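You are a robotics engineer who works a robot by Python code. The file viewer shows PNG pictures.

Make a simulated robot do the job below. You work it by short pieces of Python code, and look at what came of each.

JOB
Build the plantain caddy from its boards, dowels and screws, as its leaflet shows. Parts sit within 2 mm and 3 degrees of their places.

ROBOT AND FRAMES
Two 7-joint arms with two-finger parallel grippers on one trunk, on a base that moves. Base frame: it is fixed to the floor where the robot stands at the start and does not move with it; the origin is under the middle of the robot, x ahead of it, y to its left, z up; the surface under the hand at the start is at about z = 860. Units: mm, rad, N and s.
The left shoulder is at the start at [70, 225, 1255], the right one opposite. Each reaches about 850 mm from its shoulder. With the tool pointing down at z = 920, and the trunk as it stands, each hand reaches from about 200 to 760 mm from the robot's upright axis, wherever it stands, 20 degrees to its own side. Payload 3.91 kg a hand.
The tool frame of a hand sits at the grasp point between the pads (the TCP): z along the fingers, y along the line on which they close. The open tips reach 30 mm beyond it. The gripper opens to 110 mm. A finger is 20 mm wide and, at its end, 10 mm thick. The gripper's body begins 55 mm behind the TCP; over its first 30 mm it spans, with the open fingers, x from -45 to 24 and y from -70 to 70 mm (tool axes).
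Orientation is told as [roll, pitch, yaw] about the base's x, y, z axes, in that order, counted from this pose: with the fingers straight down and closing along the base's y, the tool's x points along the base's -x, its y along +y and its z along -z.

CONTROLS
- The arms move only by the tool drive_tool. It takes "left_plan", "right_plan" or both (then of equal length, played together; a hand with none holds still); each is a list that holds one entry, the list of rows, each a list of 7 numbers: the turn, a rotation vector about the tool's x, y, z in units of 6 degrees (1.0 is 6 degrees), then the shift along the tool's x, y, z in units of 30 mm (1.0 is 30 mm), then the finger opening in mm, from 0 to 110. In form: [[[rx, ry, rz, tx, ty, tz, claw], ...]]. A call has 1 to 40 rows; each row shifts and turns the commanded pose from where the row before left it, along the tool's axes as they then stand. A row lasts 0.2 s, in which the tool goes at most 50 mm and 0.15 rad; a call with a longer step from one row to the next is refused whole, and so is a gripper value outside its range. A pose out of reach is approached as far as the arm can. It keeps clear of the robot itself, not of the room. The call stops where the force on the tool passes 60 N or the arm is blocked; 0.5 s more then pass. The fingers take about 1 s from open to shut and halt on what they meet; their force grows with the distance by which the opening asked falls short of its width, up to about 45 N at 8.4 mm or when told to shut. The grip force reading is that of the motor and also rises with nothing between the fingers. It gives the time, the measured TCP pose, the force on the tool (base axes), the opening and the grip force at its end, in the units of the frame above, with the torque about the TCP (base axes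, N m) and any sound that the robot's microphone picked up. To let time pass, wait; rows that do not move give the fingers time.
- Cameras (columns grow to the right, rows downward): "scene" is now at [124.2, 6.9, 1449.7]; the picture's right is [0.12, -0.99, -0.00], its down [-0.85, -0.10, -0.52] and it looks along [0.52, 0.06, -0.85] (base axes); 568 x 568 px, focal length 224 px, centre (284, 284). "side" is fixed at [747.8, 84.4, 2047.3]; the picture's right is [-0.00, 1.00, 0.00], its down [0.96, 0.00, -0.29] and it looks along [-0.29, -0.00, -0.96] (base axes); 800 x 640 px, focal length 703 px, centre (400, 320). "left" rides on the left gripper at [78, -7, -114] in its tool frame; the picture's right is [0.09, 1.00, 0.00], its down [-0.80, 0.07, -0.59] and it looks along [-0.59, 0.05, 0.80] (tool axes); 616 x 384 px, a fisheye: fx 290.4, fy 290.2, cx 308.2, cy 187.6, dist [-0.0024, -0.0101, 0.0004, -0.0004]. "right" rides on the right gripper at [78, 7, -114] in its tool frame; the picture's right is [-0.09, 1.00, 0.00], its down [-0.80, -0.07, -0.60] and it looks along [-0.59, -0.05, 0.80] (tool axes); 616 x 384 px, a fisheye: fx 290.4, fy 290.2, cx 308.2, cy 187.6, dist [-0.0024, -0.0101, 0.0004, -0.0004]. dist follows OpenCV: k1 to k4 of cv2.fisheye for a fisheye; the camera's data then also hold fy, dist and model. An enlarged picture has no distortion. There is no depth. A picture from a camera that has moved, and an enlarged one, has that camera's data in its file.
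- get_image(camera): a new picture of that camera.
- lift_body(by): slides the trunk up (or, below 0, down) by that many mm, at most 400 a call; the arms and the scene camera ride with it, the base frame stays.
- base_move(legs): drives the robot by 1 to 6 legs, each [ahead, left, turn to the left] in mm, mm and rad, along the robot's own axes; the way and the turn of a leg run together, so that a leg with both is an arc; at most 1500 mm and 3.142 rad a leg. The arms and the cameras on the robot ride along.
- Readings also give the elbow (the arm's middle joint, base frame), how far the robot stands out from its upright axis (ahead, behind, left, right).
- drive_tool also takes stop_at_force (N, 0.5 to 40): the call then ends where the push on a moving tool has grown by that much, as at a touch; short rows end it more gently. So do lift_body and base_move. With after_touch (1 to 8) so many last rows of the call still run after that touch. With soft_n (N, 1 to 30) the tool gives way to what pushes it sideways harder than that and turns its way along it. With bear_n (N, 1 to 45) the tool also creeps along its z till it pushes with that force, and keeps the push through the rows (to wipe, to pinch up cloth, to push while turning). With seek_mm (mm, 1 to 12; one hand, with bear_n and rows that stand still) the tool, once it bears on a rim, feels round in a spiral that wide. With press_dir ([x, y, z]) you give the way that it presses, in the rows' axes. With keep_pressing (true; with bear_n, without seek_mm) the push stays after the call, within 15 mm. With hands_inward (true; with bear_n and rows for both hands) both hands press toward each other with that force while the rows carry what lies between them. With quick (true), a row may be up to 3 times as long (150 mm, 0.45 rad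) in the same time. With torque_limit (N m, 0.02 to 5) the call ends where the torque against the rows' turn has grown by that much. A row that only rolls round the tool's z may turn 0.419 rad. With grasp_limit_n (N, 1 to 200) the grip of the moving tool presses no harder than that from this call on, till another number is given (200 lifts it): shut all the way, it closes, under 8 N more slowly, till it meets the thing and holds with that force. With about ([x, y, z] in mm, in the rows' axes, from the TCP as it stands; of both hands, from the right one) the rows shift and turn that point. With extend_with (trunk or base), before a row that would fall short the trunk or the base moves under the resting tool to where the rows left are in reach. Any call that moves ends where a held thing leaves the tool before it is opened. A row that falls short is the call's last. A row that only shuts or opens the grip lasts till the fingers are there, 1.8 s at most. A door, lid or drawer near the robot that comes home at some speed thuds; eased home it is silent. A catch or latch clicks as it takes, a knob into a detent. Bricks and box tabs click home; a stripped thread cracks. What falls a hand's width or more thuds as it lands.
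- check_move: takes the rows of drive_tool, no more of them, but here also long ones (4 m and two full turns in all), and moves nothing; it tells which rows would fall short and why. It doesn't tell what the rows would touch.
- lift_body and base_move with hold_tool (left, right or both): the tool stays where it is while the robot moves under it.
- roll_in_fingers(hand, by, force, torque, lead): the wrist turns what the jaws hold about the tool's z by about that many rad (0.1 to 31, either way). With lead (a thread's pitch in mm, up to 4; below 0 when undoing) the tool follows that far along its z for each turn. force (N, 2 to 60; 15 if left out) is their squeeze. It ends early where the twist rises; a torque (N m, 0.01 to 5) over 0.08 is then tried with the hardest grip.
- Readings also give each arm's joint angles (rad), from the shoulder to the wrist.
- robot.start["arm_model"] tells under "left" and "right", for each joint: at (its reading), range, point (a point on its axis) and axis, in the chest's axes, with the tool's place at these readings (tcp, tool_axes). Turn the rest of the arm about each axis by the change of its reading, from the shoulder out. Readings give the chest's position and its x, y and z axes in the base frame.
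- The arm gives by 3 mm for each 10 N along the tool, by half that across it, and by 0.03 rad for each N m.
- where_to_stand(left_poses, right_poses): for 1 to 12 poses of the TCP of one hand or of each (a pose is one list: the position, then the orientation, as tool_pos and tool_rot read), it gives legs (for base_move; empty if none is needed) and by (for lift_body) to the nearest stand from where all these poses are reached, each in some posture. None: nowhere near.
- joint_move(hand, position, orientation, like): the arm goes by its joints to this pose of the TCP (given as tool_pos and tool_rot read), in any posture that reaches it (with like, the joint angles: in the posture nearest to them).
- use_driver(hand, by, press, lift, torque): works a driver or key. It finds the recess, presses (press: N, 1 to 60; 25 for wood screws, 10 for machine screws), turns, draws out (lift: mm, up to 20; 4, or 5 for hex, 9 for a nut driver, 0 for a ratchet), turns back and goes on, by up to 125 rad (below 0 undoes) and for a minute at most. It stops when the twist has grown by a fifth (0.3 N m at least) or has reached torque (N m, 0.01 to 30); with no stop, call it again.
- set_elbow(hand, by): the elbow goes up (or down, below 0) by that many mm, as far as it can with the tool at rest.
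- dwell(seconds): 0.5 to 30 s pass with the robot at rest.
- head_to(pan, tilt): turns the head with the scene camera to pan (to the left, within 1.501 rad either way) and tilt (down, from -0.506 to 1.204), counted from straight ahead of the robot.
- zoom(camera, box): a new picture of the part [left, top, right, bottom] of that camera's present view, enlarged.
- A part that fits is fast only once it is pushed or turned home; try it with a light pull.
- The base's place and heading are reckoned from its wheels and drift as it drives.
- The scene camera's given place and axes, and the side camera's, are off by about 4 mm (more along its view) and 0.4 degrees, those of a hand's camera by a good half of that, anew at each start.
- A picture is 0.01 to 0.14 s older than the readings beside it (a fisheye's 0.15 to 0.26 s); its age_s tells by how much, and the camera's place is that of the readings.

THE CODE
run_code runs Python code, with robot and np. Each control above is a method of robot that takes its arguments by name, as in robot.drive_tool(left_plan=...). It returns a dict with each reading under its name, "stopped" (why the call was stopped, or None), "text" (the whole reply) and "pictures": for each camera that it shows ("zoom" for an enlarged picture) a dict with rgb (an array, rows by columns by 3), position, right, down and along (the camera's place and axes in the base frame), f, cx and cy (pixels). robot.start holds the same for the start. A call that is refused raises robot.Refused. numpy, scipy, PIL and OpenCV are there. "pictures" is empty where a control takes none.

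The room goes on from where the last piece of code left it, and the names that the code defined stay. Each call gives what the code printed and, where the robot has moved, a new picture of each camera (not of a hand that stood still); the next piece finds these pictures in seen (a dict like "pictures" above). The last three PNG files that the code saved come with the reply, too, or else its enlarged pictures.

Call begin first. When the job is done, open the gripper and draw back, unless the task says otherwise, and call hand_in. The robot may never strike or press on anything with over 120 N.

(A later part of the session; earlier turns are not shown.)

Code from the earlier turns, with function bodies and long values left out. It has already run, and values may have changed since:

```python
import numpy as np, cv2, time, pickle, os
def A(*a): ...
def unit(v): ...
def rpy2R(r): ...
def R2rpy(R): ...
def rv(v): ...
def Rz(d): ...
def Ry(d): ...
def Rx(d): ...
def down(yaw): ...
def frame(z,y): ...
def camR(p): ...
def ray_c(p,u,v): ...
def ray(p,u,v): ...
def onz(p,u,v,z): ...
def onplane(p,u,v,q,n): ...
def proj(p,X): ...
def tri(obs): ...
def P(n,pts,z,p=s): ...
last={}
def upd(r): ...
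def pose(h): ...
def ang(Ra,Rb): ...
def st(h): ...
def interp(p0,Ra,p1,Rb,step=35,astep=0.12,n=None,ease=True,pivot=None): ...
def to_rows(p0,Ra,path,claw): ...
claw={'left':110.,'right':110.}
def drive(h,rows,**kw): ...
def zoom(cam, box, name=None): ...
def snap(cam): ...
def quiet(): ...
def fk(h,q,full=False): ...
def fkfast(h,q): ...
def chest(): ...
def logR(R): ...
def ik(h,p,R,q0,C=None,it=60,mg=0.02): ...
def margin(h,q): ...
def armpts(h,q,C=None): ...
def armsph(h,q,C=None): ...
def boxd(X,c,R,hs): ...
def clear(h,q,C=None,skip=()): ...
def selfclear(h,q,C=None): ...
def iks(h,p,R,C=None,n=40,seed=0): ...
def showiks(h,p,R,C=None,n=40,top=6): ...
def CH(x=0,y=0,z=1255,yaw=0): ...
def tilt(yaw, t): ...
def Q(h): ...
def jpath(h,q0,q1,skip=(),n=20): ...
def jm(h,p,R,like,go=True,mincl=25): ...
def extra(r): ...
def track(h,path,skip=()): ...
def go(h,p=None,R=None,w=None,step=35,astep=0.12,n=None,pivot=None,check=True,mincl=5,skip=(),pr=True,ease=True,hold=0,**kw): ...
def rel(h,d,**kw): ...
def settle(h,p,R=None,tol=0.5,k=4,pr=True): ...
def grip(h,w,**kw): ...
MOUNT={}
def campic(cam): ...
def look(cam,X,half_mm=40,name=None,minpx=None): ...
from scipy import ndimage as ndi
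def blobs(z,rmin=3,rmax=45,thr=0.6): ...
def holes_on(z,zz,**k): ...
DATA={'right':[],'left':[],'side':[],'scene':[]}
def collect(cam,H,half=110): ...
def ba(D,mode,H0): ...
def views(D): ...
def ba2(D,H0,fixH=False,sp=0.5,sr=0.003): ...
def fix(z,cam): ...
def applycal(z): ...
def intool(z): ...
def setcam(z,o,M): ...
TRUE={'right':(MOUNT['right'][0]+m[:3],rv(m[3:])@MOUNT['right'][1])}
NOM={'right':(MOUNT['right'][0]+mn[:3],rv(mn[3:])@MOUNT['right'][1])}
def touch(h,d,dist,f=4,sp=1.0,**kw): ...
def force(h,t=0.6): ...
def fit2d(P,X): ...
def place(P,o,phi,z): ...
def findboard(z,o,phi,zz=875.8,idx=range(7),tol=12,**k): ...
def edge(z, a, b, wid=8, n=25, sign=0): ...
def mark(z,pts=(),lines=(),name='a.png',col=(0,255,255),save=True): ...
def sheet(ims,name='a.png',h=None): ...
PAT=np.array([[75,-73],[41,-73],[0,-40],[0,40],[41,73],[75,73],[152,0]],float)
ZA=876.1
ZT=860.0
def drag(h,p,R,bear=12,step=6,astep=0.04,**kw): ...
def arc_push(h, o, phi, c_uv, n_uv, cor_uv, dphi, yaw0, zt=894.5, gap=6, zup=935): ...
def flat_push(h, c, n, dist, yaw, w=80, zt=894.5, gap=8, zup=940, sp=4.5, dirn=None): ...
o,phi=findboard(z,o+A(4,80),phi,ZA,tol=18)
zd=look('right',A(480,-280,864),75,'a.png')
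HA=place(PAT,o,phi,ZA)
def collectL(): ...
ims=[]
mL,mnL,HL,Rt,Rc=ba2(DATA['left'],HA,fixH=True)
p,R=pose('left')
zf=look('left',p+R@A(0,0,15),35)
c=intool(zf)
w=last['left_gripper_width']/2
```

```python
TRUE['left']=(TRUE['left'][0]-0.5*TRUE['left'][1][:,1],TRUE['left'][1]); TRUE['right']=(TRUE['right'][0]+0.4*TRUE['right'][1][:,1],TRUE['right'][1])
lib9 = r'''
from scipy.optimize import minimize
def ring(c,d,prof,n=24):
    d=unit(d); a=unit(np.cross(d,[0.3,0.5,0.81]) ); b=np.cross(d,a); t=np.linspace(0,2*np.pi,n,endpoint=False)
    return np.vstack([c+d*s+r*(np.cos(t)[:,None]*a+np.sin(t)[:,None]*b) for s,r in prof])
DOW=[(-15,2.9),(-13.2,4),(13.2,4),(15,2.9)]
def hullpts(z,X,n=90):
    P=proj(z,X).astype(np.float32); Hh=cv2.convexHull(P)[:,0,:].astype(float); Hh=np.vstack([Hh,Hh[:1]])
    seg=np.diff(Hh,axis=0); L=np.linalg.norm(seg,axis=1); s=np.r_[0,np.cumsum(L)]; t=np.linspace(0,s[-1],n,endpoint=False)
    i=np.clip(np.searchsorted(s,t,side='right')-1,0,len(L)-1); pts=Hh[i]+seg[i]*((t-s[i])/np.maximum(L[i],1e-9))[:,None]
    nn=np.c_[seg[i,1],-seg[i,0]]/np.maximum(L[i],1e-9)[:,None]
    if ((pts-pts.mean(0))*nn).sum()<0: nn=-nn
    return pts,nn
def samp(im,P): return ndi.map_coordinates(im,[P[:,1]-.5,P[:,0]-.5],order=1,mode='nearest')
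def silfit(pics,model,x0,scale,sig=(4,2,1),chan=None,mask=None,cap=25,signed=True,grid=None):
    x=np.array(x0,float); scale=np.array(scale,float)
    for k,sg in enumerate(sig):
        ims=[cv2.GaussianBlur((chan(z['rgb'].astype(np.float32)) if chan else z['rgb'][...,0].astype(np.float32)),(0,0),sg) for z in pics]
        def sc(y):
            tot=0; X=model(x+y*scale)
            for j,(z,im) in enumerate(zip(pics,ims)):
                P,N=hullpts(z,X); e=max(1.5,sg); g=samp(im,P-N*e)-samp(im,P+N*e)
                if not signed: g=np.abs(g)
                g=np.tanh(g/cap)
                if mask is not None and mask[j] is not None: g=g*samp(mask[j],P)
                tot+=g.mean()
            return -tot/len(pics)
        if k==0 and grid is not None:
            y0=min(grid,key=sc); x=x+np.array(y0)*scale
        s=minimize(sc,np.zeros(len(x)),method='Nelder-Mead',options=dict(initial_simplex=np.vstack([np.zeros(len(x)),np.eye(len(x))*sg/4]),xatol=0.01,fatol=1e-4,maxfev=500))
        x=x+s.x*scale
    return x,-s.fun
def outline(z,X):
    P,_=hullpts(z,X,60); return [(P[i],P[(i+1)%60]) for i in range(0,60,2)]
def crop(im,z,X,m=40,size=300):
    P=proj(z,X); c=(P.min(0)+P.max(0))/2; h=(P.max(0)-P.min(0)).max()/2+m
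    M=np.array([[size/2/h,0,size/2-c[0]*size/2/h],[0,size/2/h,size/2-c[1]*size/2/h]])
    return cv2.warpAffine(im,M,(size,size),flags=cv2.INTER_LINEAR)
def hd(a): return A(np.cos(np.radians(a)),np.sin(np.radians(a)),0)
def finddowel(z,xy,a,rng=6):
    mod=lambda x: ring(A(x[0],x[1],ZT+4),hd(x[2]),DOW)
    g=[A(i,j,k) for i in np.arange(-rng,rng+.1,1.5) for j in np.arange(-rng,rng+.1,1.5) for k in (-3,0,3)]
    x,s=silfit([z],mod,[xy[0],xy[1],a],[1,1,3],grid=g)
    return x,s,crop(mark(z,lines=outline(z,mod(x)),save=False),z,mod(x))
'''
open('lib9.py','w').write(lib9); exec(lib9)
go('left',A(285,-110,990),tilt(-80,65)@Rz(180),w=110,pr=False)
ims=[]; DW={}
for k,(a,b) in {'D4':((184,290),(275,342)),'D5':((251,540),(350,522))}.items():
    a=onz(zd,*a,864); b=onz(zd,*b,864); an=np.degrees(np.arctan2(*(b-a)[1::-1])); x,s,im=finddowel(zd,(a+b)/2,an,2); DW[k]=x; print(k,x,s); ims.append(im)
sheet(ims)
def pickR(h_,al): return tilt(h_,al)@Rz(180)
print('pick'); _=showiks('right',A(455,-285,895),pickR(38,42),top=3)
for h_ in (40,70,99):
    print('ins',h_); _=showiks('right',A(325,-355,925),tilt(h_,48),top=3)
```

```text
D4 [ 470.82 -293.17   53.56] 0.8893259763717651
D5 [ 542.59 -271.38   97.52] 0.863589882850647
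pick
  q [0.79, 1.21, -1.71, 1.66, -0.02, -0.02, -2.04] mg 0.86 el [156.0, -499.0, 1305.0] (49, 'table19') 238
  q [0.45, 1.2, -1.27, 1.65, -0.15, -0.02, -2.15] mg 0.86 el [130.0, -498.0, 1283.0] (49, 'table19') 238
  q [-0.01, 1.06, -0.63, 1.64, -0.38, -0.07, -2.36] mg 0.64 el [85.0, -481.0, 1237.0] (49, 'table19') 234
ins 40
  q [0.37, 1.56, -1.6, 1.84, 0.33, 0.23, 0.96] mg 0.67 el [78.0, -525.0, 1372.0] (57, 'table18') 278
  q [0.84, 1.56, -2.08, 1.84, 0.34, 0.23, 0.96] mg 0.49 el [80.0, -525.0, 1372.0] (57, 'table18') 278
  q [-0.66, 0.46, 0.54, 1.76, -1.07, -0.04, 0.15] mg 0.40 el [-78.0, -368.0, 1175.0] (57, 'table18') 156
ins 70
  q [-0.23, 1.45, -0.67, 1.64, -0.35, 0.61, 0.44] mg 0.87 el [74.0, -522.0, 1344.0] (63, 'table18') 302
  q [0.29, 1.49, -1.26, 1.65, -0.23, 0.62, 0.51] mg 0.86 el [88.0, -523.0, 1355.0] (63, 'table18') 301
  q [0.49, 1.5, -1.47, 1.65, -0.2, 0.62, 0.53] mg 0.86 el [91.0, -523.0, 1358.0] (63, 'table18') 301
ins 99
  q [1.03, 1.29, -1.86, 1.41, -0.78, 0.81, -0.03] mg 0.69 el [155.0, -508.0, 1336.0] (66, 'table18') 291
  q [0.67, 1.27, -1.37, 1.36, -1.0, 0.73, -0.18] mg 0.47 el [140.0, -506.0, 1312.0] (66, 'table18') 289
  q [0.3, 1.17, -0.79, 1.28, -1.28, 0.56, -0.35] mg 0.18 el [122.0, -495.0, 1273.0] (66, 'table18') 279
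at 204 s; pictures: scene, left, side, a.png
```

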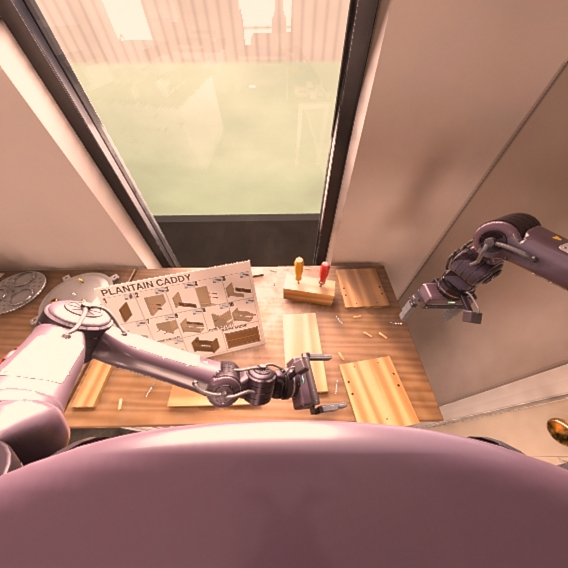

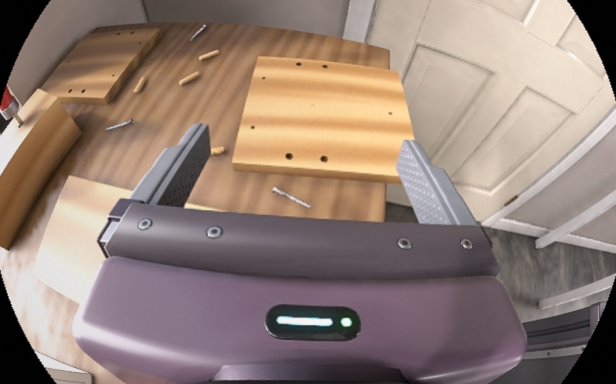

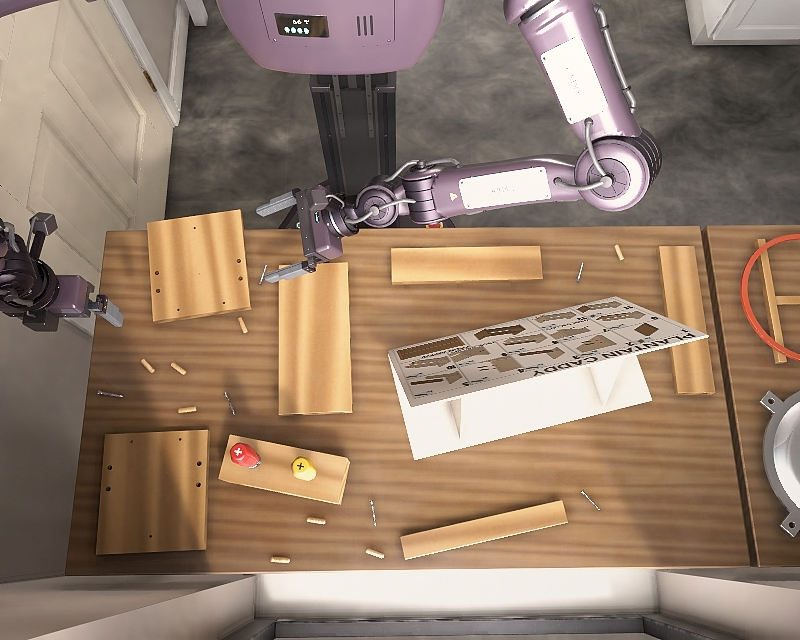

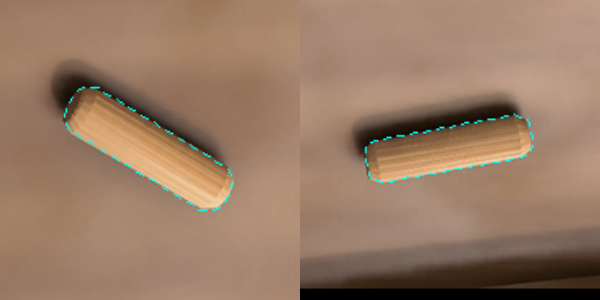

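```python
lib10 = r'''
def runpath(h,path,w=None,check=True,mincl=5,skip=(),hold=0,pr=True,**kw):
    p0,Ra=pose(h); w=claw[h] if w is None else w
    rows=to_rows(p0,Ra,path,w)+[[0,0,0,0,0,0,w]]*hold
    if check:
        t=track(h,path,skip)
        if t['cl'][0]<mincl: raise RuntimeError('clearance '+str(t))
    for i in range(0,len(rows),40):
        if check:
            c=robot.check_move(**{h+'_plan':[rows[i:i+40]]})['text']
            if 'would fall short' in c: raise RuntimeError(c+str(t))
        r=drive(h,rows[i:i+40],**kw)
        if r['stopped']: break
    if pr: st(h)
    return r
def swingtwist(p0,Ra,p1,Rb,tw,step=35,astep=0.13):
    # swing z the short way, twist about z by the angle nearest to tw
    ax=np.cross(Ra[:,2],Rb[:,2]); s=np.linalg.norm(ax); a=np.arctan2(s,Ra[:,2]@Rb[:,2]); sw=ax/max(s,1e-9)*a
    t=logR((rv(sw)@Ra).T@Rb)[2]; t+=2*np.pi*np.round((tw-t)/(2*np.pi))
    n=max(2,int(np.ceil(max(np.linalg.norm(p1-p0)/step,np.hypot(a,t)/astep))))
    v=np.array([.4,.8]+[1]*max(n-2,0)+[.6,.25]); S=np.cumsum(v)/v.sum()
    return [(p0+(p1-p0)*f,rv(sw*f)@Ra@rv([0,0,t*f])) for f in S],t
def gol(h,p,R,step=35,astep=0.13,**kw):
    # like go, but picks the way round that the wrist's last joint allows
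    p0,Ra=pose(h); p=np.array(p,float); best=None
    for tw in (0,-4,4):
        path,t=swingtwist(p0,Ra,p,R,tw,step,astep)
        q=Q(h); ok=True; m7=9
        for pp,RR in path:
            q,k=ik(h,pp,RR,q,it=20); ok&=k; m7=min(m7,margin(h,q)[6])
        sc=(ok,min(m7,0.15),-abs(t))
        if best is None or sc>best[0]: best=(sc,path)
        if ok and m7>0.15: break
    return runpath(h,best[1],**kw)
def pickR(h_,al): return tilt(h_,al)@Rz(180)
CORNER=A(-10,0,30)
def pickpose(x,al,hgt,back=9.5):
    R=pickR(x[2],al); c=A(x[0],x[1],ZT+hgt)-hd(x[2])*back; return c-R@CORNER,R
'''
open('lib10.py','w').write(lib10); exec(lib10)
AL=42
p,R=pickpose(DW['D4'],AL,60)
gol('right',p+A(0,0,40),R,w=30)
go('right',p-A(0,0,35),R,hold=2); upd(robot.dwell(seconds=0.6))
zd=look('right',np.r_[DW['D4'][:2],864],35,'a.png'); x,s,im=finddowel(zd,DW['D4'][:2],DW['D4'][2],3); print(x,s); sheet([zd,im])
```

```text
right p [ 458.6 -311.4  987.2] z [0.402, 0.534, -0.744] y [0.801, -0.599, 0.003] F [0.7, -1.2, 0.0] M [-0.01, 0.01, 0.0] w 30.2 g 0.1 | q [1.1, 1.4, -1.78, 1.77, -0.33, 0.24, -2.18] el [131.0, -518.0, 1369.0] 
right p [ 456.  -311.3  914.9] z [0.393, 0.542, -0.742] y [0.809, -0.588, -0.001] F [0.0, 0.3, 0.2] M [-0.01, 0.0, -0.01] w 30.2 g 0.0 | q [0.96, 1.24, -1.82, 1.57, -0.16, 0.28, -2.21] el [159.0, -504.0, 1328.0] 
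[ 471.53 -293.85   54.73] 0.9574103355407715
at 213 s; pictures: scene, right, side, a.png
```

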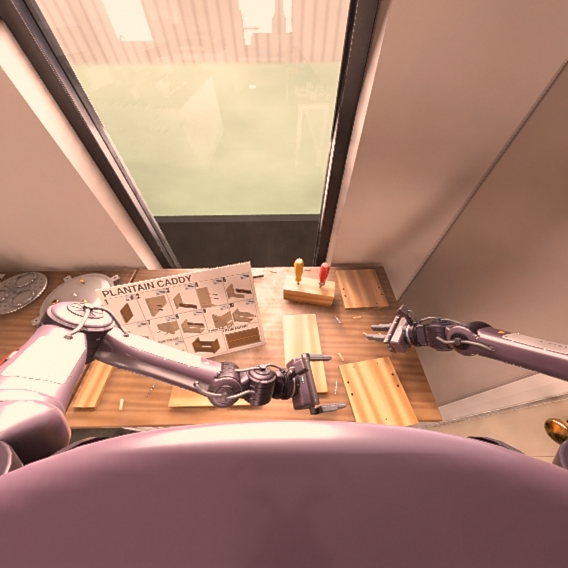

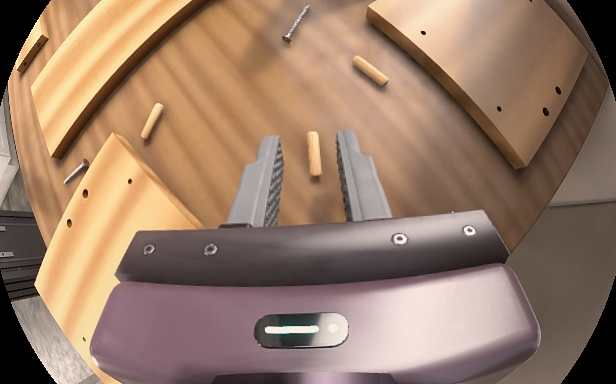

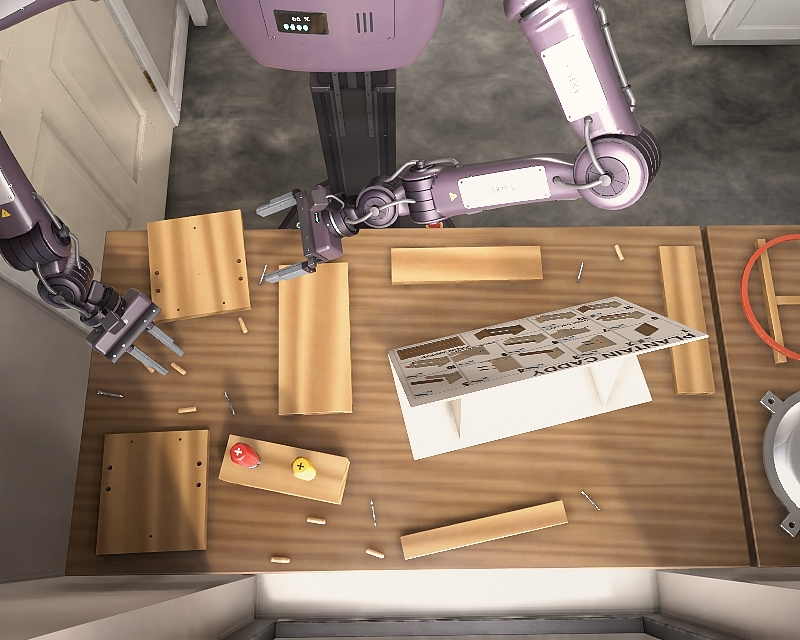

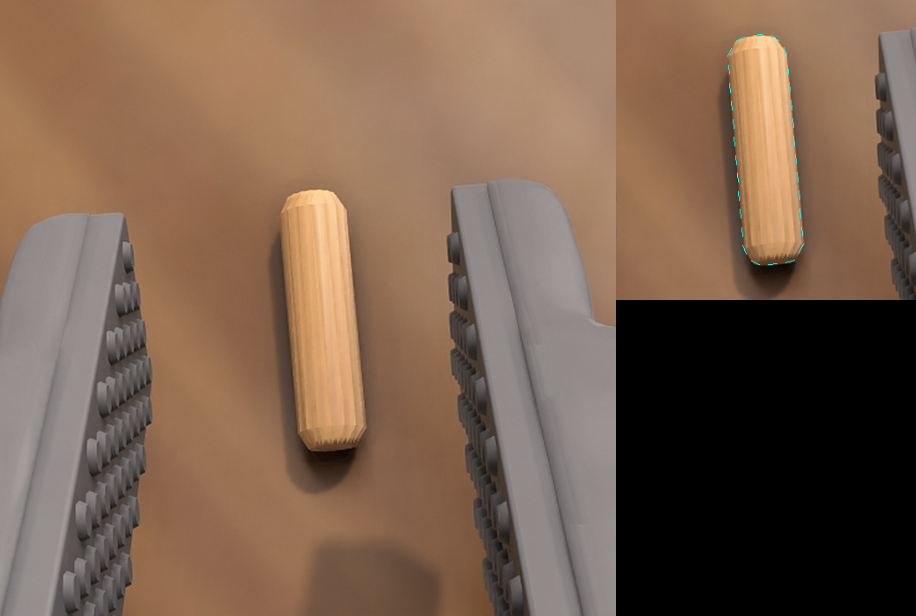

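```python
DOW=[(-15,2.8),(-13,4),(13,4),(15,2.8)]
FUSED={}
def rawpose(h): return np.array(last[h+'_tool_pos'],float), rpy2R(last[h+'_tool_rot'])
def pose(h):
    f=FUSED.get(h)
    if f and f[0]==(tuple(last[h+'_tool_pos']),tuple(last[h+'_tool_rot'])): return f[1][0].copy(),f[1][1].copy()
    return rawpose(h)
def fix(z,cam):
    z=dict(z); z['cam']=cam; z['raw']=(np.array(z['position']),camR(z))
    if cam in MOUNT: z['tool']=rawpose(cam)
    z=applycal(z)
    if 'fused' in z: FUSED[cam]=((tuple(last[cam+'_tool_pos']),tuple(last[cam+'_tool_rot'])),z['fused'])
    return z
def rest(t=0.5): upd(robot.dwell(seconds=t))
p,R=pickpose(x,AL,4,back=9)
go('right',p,R,w=22,step=10)
r=touch('right',[0,0,-1],8,f=2.5,sp=0.6); st('right'); p,R=pose('right'); print('corner',p+R@CORNER)
rel('right',[0,0,0.4],pr=False)
grip('right',0); rest(); st('right')
zg=look('right',np.r_[x[:2],864],35)
rel('right',[0,0,30],step=10); rest()
p,R=pose('right'); zh=look('right',p+R@A(0,0,35),35); zl=look('left',p+R@A(0,0,35),35)
sheet([zg,zh,zl],h=450)
```

```text
right p [ 459.8 -311.6  892.8] z [0.384, 0.55, -0.742] y [0.817, -0.577, -0.004] F [-0.9, -0.3, 0.1] M [0.0, 0.02, 0.01] w 21.9 g 0.1 | q [0.93, 1.18, -1.82, 1.48, -0.13, 0.32, -2.22] el [175.0, -494.0, 1315.0] 
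  >> stopped in row 9 (right hand): the force on the tool changed by as much as was asked; the commanded pose now lies on the row's line, as far along as the tool got
right p [ 458.7 -312.2  889.8] z [0.382, 0.55, -0.742] y [0.819, -0.574, -0.004] F [-0.2, 0.1, -0.7] M [-0.01, -0.04, -0.04] w 21.9 g 0.0 | q [0.92, 1.17, -1.82, 1.46, -0.13, 0.32, -2.22] el [172.0, -496.0, 1312.0] | STOP stopped in row 9 (right hand): the force on the tool changed by as much as was asked; the commanded pose now lies on the row's line, as far along as the tool got
corner [ 465.89 -301.77  860.83]
right p [ 458.7 -312.1  889.8] z [0.382, 0.551, -0.742] y [0.818, -0.575, -0.005] F [-0.4, -0.1, 0.2] M [0.0, 0.01, 0.0] w 5.9 g 44.9 | q [0.92, 1.17, -1.82, 1.46, -0.13, 0.32, -2.22] el [172.0, -496.0, 1312.0] 
right p [ 458.8 -311.5  920.2] z [0.382, 0.551, -0.742] y [0.818, -0.575, -0.005] F [0.3, -0.4, 0.7] M [0.03, -0.02, 0.0] w 5.9 g 45.0 | q [0.97, 1.24, -1.8, 1.56, -0.19, 0.3, -2.22] el [162.0, -501.0, 1330.0]
at 220 s; pictures: scene, right, side, a.png
```

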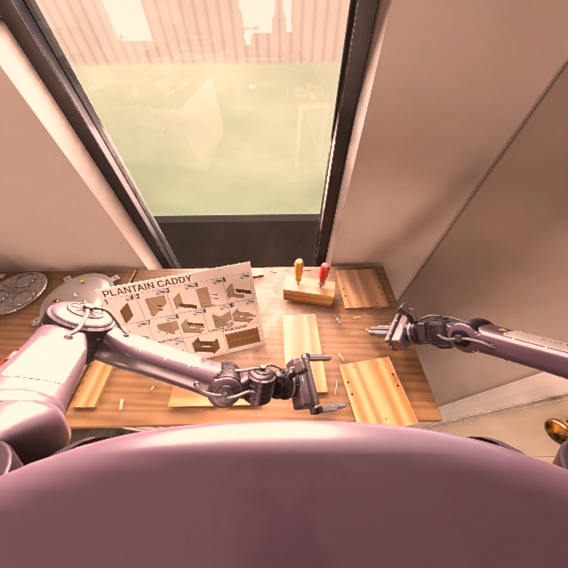

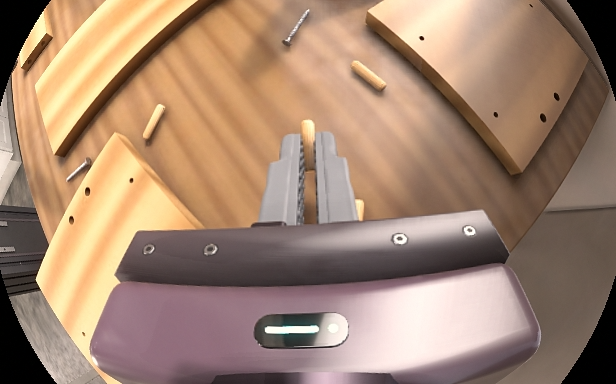

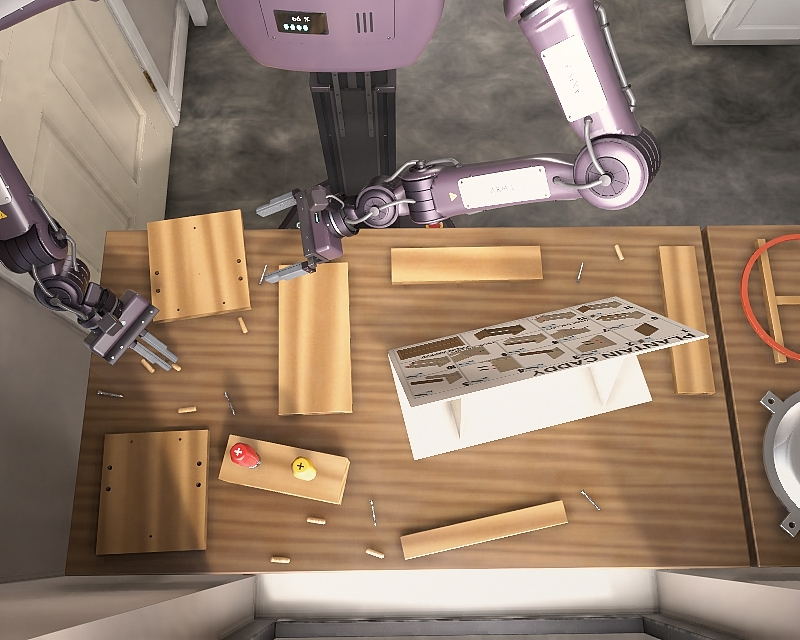

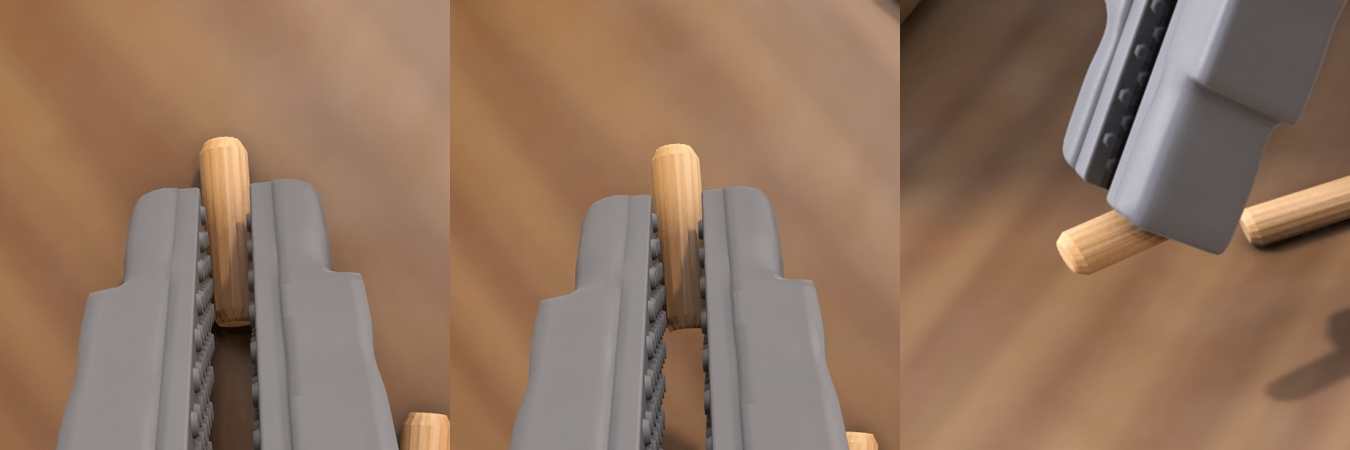

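```python
pf,Rf=zg['fused']; dT=Rf.T@hd(x[2]); cT=Rf.T@(A(x[0],x[1],864)-pf); cT[1]=0; dT[1]=0; dT=unit(dT); print(cT,dT)
def insR(h_,dT):
    al=np.degrees(np.arctan2(dT[2],dT[0])); return tilt(h_,90-al)
Ri=insR(25,dT); tipT=cT+15*dT
hole=HA[4]
rel('right',[0,0,50],pr=False)
gol('right',hole+A(0,0,70)-Ri@tipT,Ri)
go('right',hole+A(0,0,6)-Ri@tipT,Ri,step=15,hold=1)
go('left',A(320,-190,950),tilt(-85,70)@Rz(180),hold=1); rest()
zr=look('right',hole+A(0,0,8),30); zl=look('left',hole+A(0,0,8),30)
p,R=pose('right'); X=ring(p+R@cT,R@dT,DOW)
sheet([mark(z_,pts=[hole],lines=outline(z_,X),save=False) for z_ in (zr,zl)])
```

```text
[-0.24  0.   33.91] [0.74 0.   0.67]
right p [ 310.6 -348.6  983.2] z [0.675, 0.315, -0.667] y [-0.427, 0.904, -0.005] F [-0.8, 0.4, -1.0] M [0.0, -0.01, -0.03] w 5.9 g 44.5 | q [0.71, 1.74, -1.98, 2.13, 0.44, -0.01, 1.02] el [44.0, -522.0, 1417.0] 
right p [ 310.4 -350.5  918.6] z [0.673, 0.313, -0.67] y [-0.421, 0.907, 0.001] F [-0.4, 0.0, 0.1] M [0.0, 0.02, 0.04] w 5.9 g 45.1 | q [0.64, 1.52, -2.03, 1.92, 0.58, -0.03, 1.07] el [84.0, -522.0, 1363.0] 
left p [ 320.8 -192.3  949.3] z [0.081, -0.935, -0.346] y [-0.996, -0.086, 0.001] F [0.1, 0.6, 0.1] M [-0.01, 0.01, 0.0] w 109.7 g 0.1 | q [0.93, 0.26, -2.09, 1.52, 0.29, 0.03, -2.21] el [300.0, 285.0, 1214.0]
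at 231 s; pictures: scene, right, left, side, a.png
```

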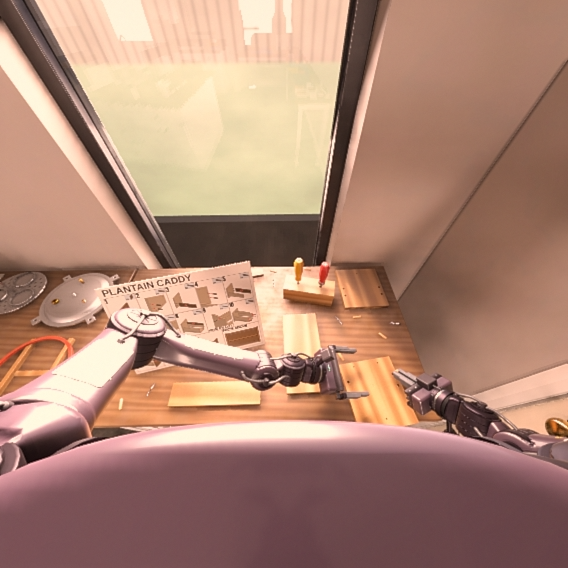

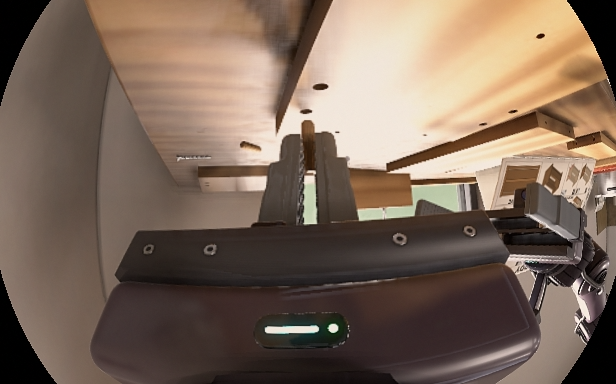

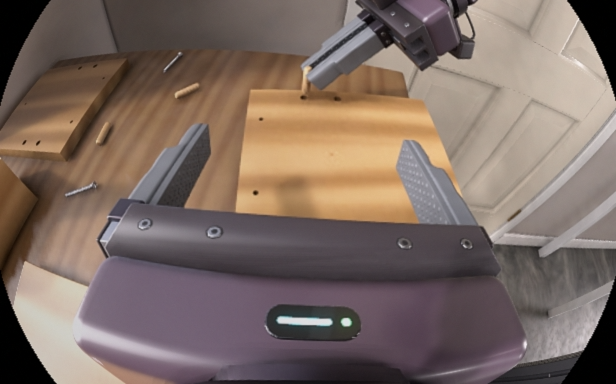

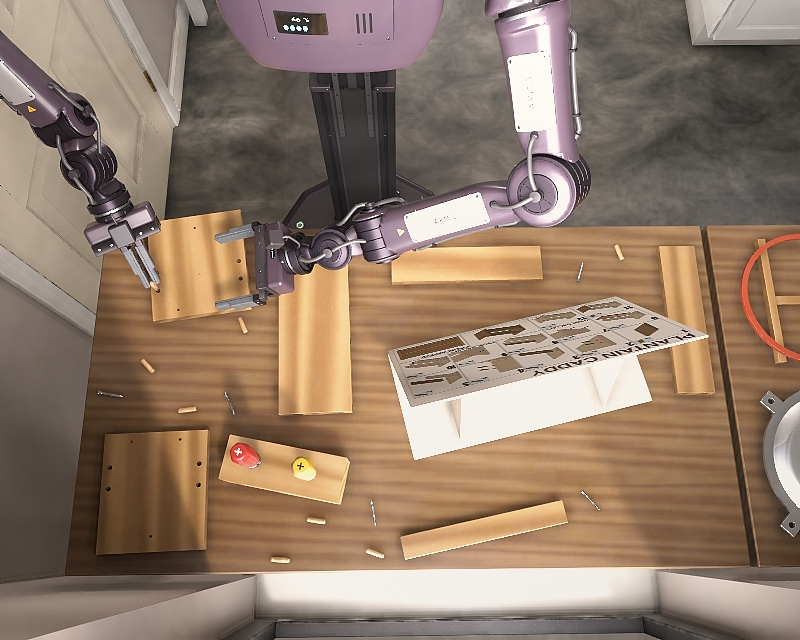

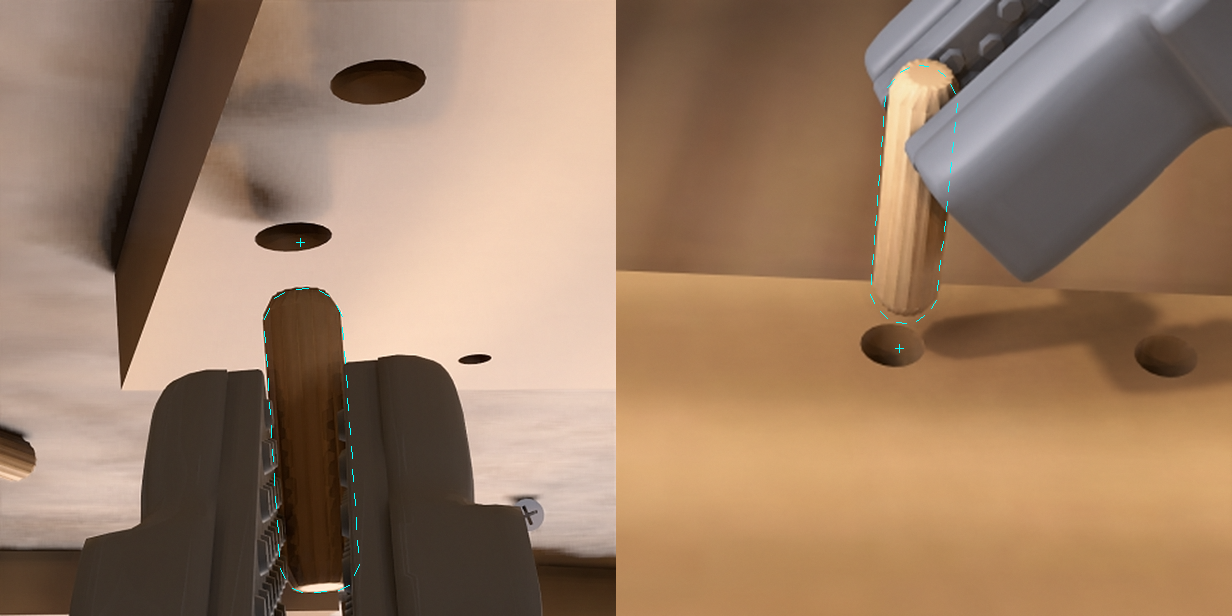

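```python
lib11 = r'''
def anchor(z,X,r,rng=3,n=A(0,0,1)):
    X=np.array(X,float); d=unit(X-z['position']); a=unit(np.cross(d,z['down'])); b=np.cross(d,a)
    mod=lambda x: ring(X+a*x[0]+b*x[1],n,[(0,r)],32)
    g=[A(i,j) for i in np.arange(-rng,rng+.1,.5) for j in np.arange(-rng,rng+.1,.5)]
    x,s=silfit([z],mod,[0,0],[1,1],sig=(3,1.2),chan=lambda im:-im[...,0],grid=g)
    z=dict(z); z['position']=z['position']-a*x[0]-b*x[1]; return z,x,s
def fitheld(pics,c,d,ydir,prof,rng=1.5,tiltfree=True):
    def mod(x): return ring(c+x[:3],rv(ydir*np.radians(x[3] if tiltfree else 0))@d,prof)
    g=[A(i,j,k,0) for i in (-rng,-rng/2,0,rng/2,rng) for j in (-rng,-rng/2,0,rng/2,rng) for k in (-rng,0,rng)]
    x,s=silfit(pics,mod,[0,0,0,0],[.6,.6,.6,1.5],sig=(2.5,1.2),signed=False,cap=15,grid=[q/.6 for q in g])
    return c+x[:3],rv(ydir*np.radians(x[3] if tiltfree else 0))@d,s,mod(x)
def aligncheck(h,other,hole,cT,dT,prof=None,r=4.0,half=30,tipl=15):
    prof=prof or DOW; rest(); pics=[]
    for cam in [h]+list(other):
        z=look(cam,hole+A(0,0,8),half); z,x,s=anchor(z,hole,r); pics.append(z)
    p,R=pose(h); sh=pics[0]['position']-applycal(pics[0])['position']
    c,d,s,X=fitheld(pics,p+R@cT+sh,R@dT,R[:,1],prof); tip=c+tipl*d
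    print('tip-hole',tip-hole,'lean deg',np.degrees(d[:2]),'score %.2f'%s)
    ims=[crop(mark(z,lines=outline(z,X)+outline(z,ring(hole,A(0,0,1),[(0,r)])),save=False),z,np.vstack([X,hole]),size=380) for z in pics]
    return tip-hole,d,ims
'''
open('lib11.py','w').write(lib11); exec(lib11)
e,d,ims=aligncheck('right',['left'],hole,cT,dT)
rel('right',-e+A(0,0,3),hold=1)
e,d,ims2=aligncheck('right',['left'],hole,cT,dT)
sheet(ims+ims2)
```

```text
tip-hole [-0.95 -0.33  6.48] lean deg [0.72 0.38] score 0.70
right p [ 310.8 -349.6  917. ] z [0.672, 0.313, -0.671] y [-0.421, 0.907, 0.001] F [-0.2, 0.2, 0.2] M [0.02, -0.01, 0.01] w 5.9 g 44.8 | q [0.7, 1.49, -2.11, 1.9, 0.6, -0.03, 1.08] el [88.0, -524.0, 1362.0] 
tip-hole [-0.82  0.09  3.11] lean deg [-0.1   0.05] score 0.72
at 233 s; pictures: scene, right, side, a.png
```

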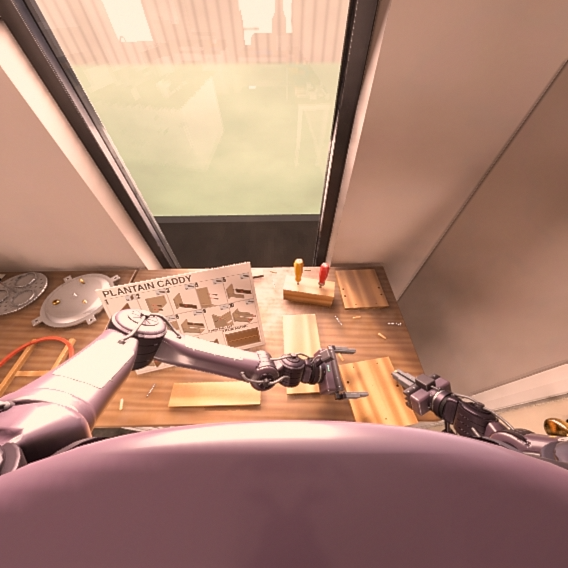

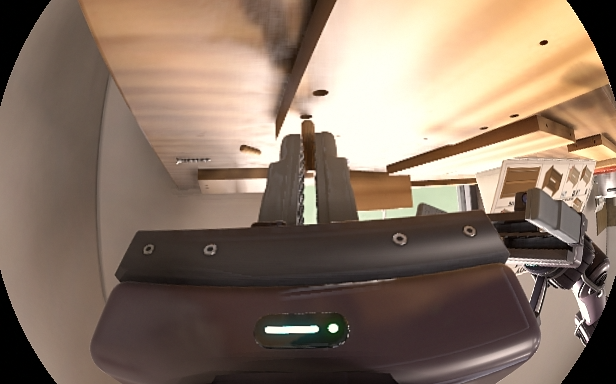

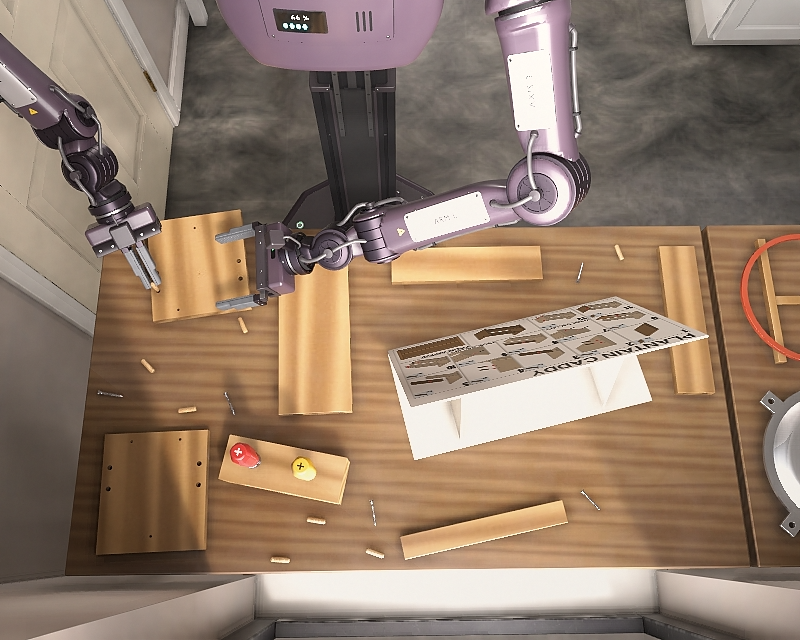

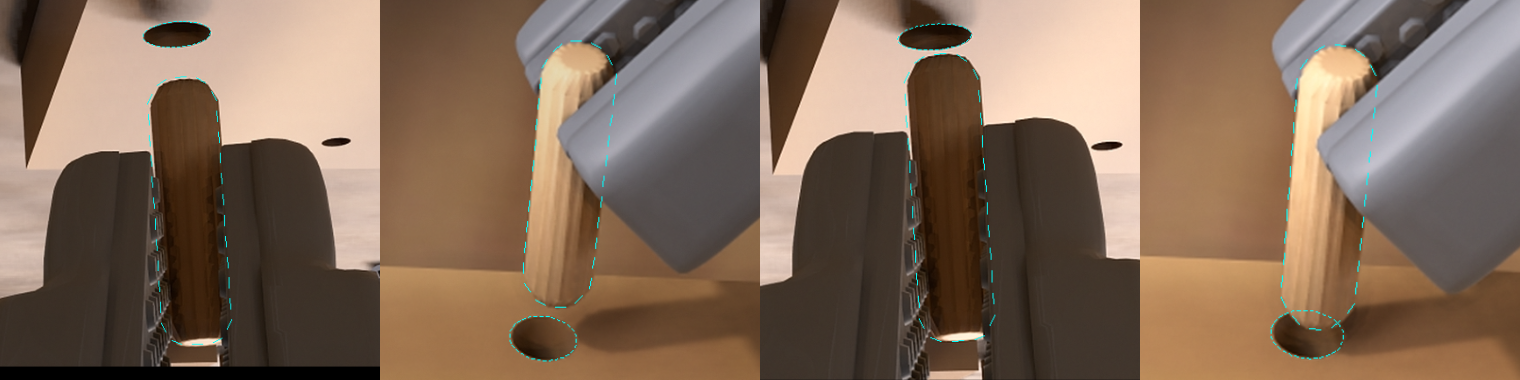

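```python
rel('right',A(0.8,-0.1,0),hold=1,pr=False)
e,d,ims=aligncheck('right',['left'],hole,cT,dT)
def steps(h,d,n,fmax=15,pr=True,hold=2):
    out=[]
    for i in range(n):
        p,R=pose(h); t=R.T@np.array(d,float)/30
        r=drive(h,[[0,0,0]+[float(x) for x in t]+[claw[h]]]+[[0,0,0,0,0,0,claw[h]]]*hold)
        F=np.array(last[h+'_force']); 
        if pr: print(i,rawpose(h)[0],F,last[h+'_moment'],last[h+'_gripper_width'])
        if np.linalg.norm(F)>fmax or r['stopped']: break
steps('right',[0,0,-1.5],8,fmax=12)
rest(); zl=look('left',hole+A(0,0,8),30); zr=look('right',hole+A(0,0,8),30); sheet(ims+[zl,zr],h=380)
```

```text
tip-hole [ 0.2  -0.08  3.09] lean deg [0.54 0.33] score 0.71
0 [ 311.6 -349.6  914.9] [-1.2 -1.   0.4] [-0.01, 0.0, 0.02] 5.9
1 [ 313.4 -349.1  913.7] [-0.3 -0.4  0. ] [-0.04, 0.02, 0.02] 5.9
2 [ 311.4 -350.9  911.9] [0.5 0.4 0. ] [0.02, -0.02, -0.03] 5.9
3 [ 312.8 -350.3  910.3] [-0.3  0.7 -0.1] [-0.03, 0.0, -0.02] 5.9
4 [ 311.5 -350.9  910.5] [-0.6 -0.8  3.2] [0.09, -0.01, 0.03] 5.9
5 [ 311.7 -349.7  908.9] [-1.3 -0.7  5.8] [0.05, -0.07, -0.02] 5.9
6 [ 311.8 -350.6  906.8] [-2.3 -0.5  8.7] [0.06, -0.08, -0.02] 5.9
7 [ 310.2 -349.4  906.8] [-1.7 -0.6  8.5] [0.05, -0.12, 0.01] 5.9
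at 240 s; pictures: scene, right, side, a.png
```

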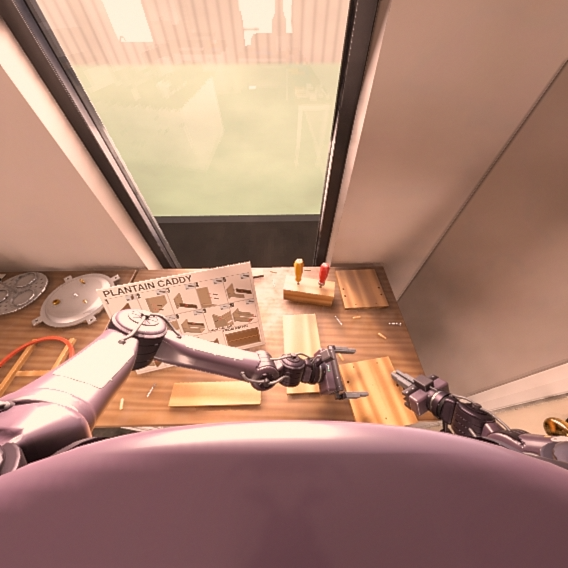

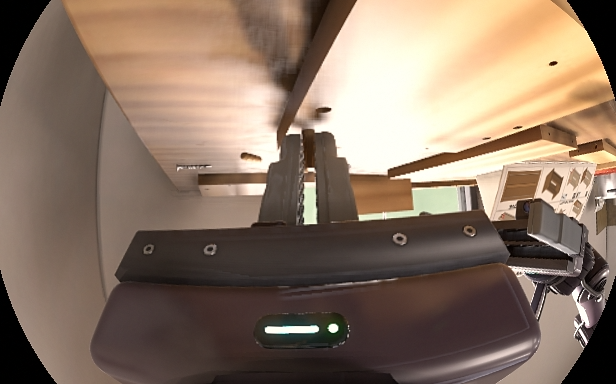

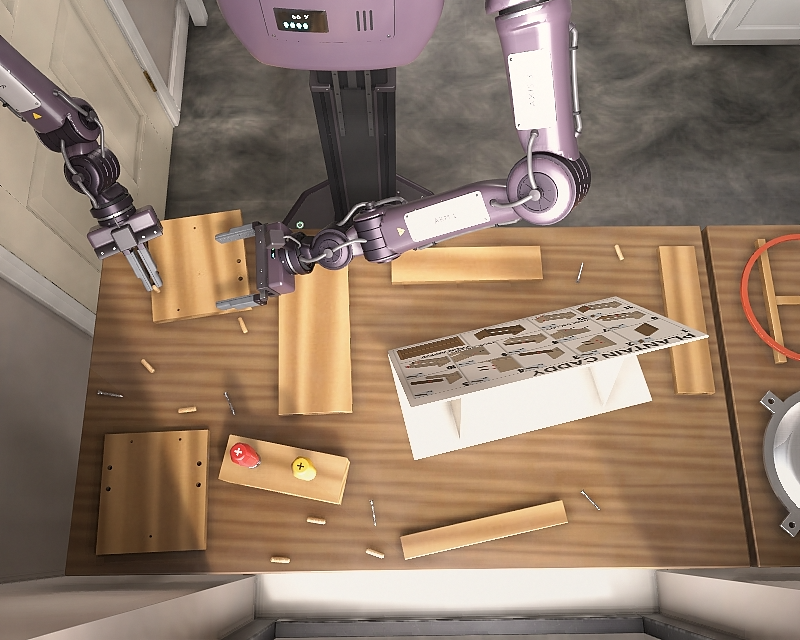

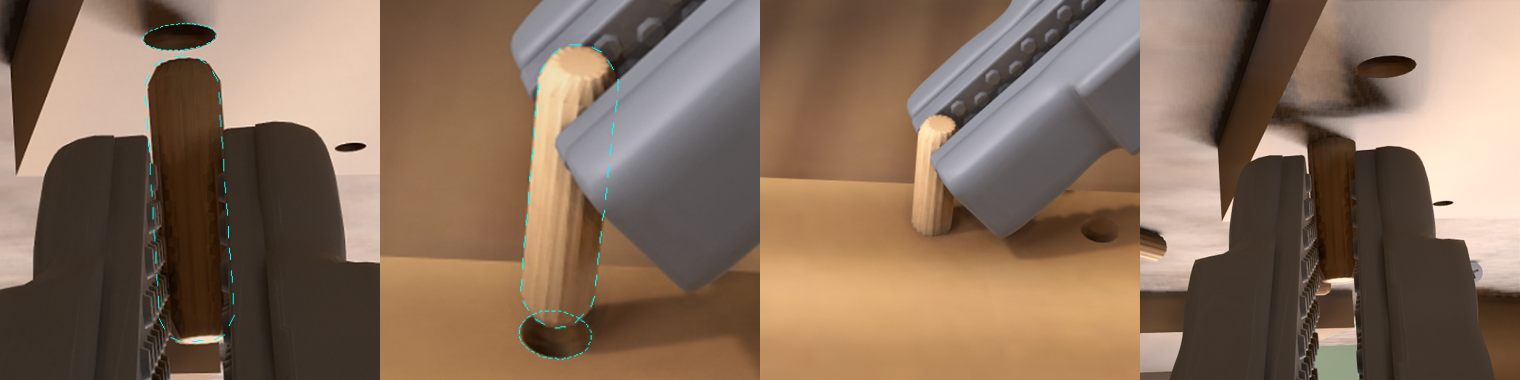

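```python
rel('right',[0,0,1.2],pr=False); grip('right',20); p,R=pose('right'); rel('right',-R[:,2]*15+A(0,0,25),pr=False)
go('right',hole+A(0,0,30+23+25),down(25),w=0,pr=False)
go('right',hole+A(0,0,30+23+4),down(25),step=10,hold=1)
steps('right',[0,0,-1.5],16,fmax=30)
rel('right',[0,0,25],pr=False); rest()
zl=look('left',hole+A(0,0,8),30)
def standing(z,hole,h0=20):
    z,_,_=anchor(z,hole+A(0,0,0),4) if False else (z,0,0)
    mod=lambda x: ring(hole+A(x[0],x[1],0),A(0,0,1),[(0,4),(x[2]-2,4),(x[2],2.8)])
    return mod
sheet([mark(zl,pts=[hole+A(0,0,k) for k in (0,15,20,25)],save=False)])
```

```text
right p [ 333.  -338.   932.7] z [-0.002, 0.0, -1.0] y [-0.428, 0.904, 0.001] F [0.7, 0.8, 0.9] M [0.03, 0.01, 0.0] w 0.3 g 33.8 | q [1.0, 1.3, -1.66, 1.92, -1.01, -0.35, 1.66] el [155.0, -507.0, 1344.0] 
0 [ 333.1 -338.   933.2] [0.6 0.8 1.3] [0.02, 0.01, -0.01] 0.3
1 [ 332.2 -337.8  930.3] [ 0.3 -0.1  0.9] [-0.01, -0.04, 0.02] 0.3
2 [ 333.5 -337.6  929.3] [ 0.3  0.5 -0.8] [0.03, -0.03, -0.05] 0.3
3 [ 333.5 -337.5  929. ] [-0.4  0.   2.3] [-0.01, -0.03, 0.01] 0.3
4 [ 333.6 -337.4  928.9] [-1.5 -0.8  8.6] [-0.02, 0.01, 0.0] 0.3
5 [ 333.6 -337.4  928.9] [-1.4 -1.7 10.7] [-0.03, 0.03, -0.07] 0.3
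6 [ 333.6 -337.4  928.8] [-1.  -0.7 12.8] [-0.05, 0.04, -0.03] 0.3
7 [ 333.1 -337.1  927.5] [-2.7 -1.7 16.3] [-0.08, 0.06, -0.01] 0.3
8 [ 332.  -337.1  926.1] [-2.9 -1.8 16.8] [-0.04, 0.08, -0.03] 0.3
9 [ 332.6 -338.2  925.4] [-1.4 -2.2 17.9] [-0.11, -0.02, -0.03] 0.3
10 [ 332.6 -338.1  924.9] [-3.9 -1.8 20.8] [-0.09, 0.09, -0.02] 0.3
11 [ 332.2 -337.8  925.1] [-5.3 -2.3 24. ] [-0.09, 0.1, -0.03] 0.3
12 [ 332.2 -337.8  925.1] [-5.4 -2.3 26.3] [-0.05, 0.1, -0.02] 0.3
13 [ 332.2 -337.7  925. ] [-3.2 -3.2 31.8] [-0.12, 0.06, 0.01] 0.3
at 258 s; pictures: scene, right, side, a.png
```

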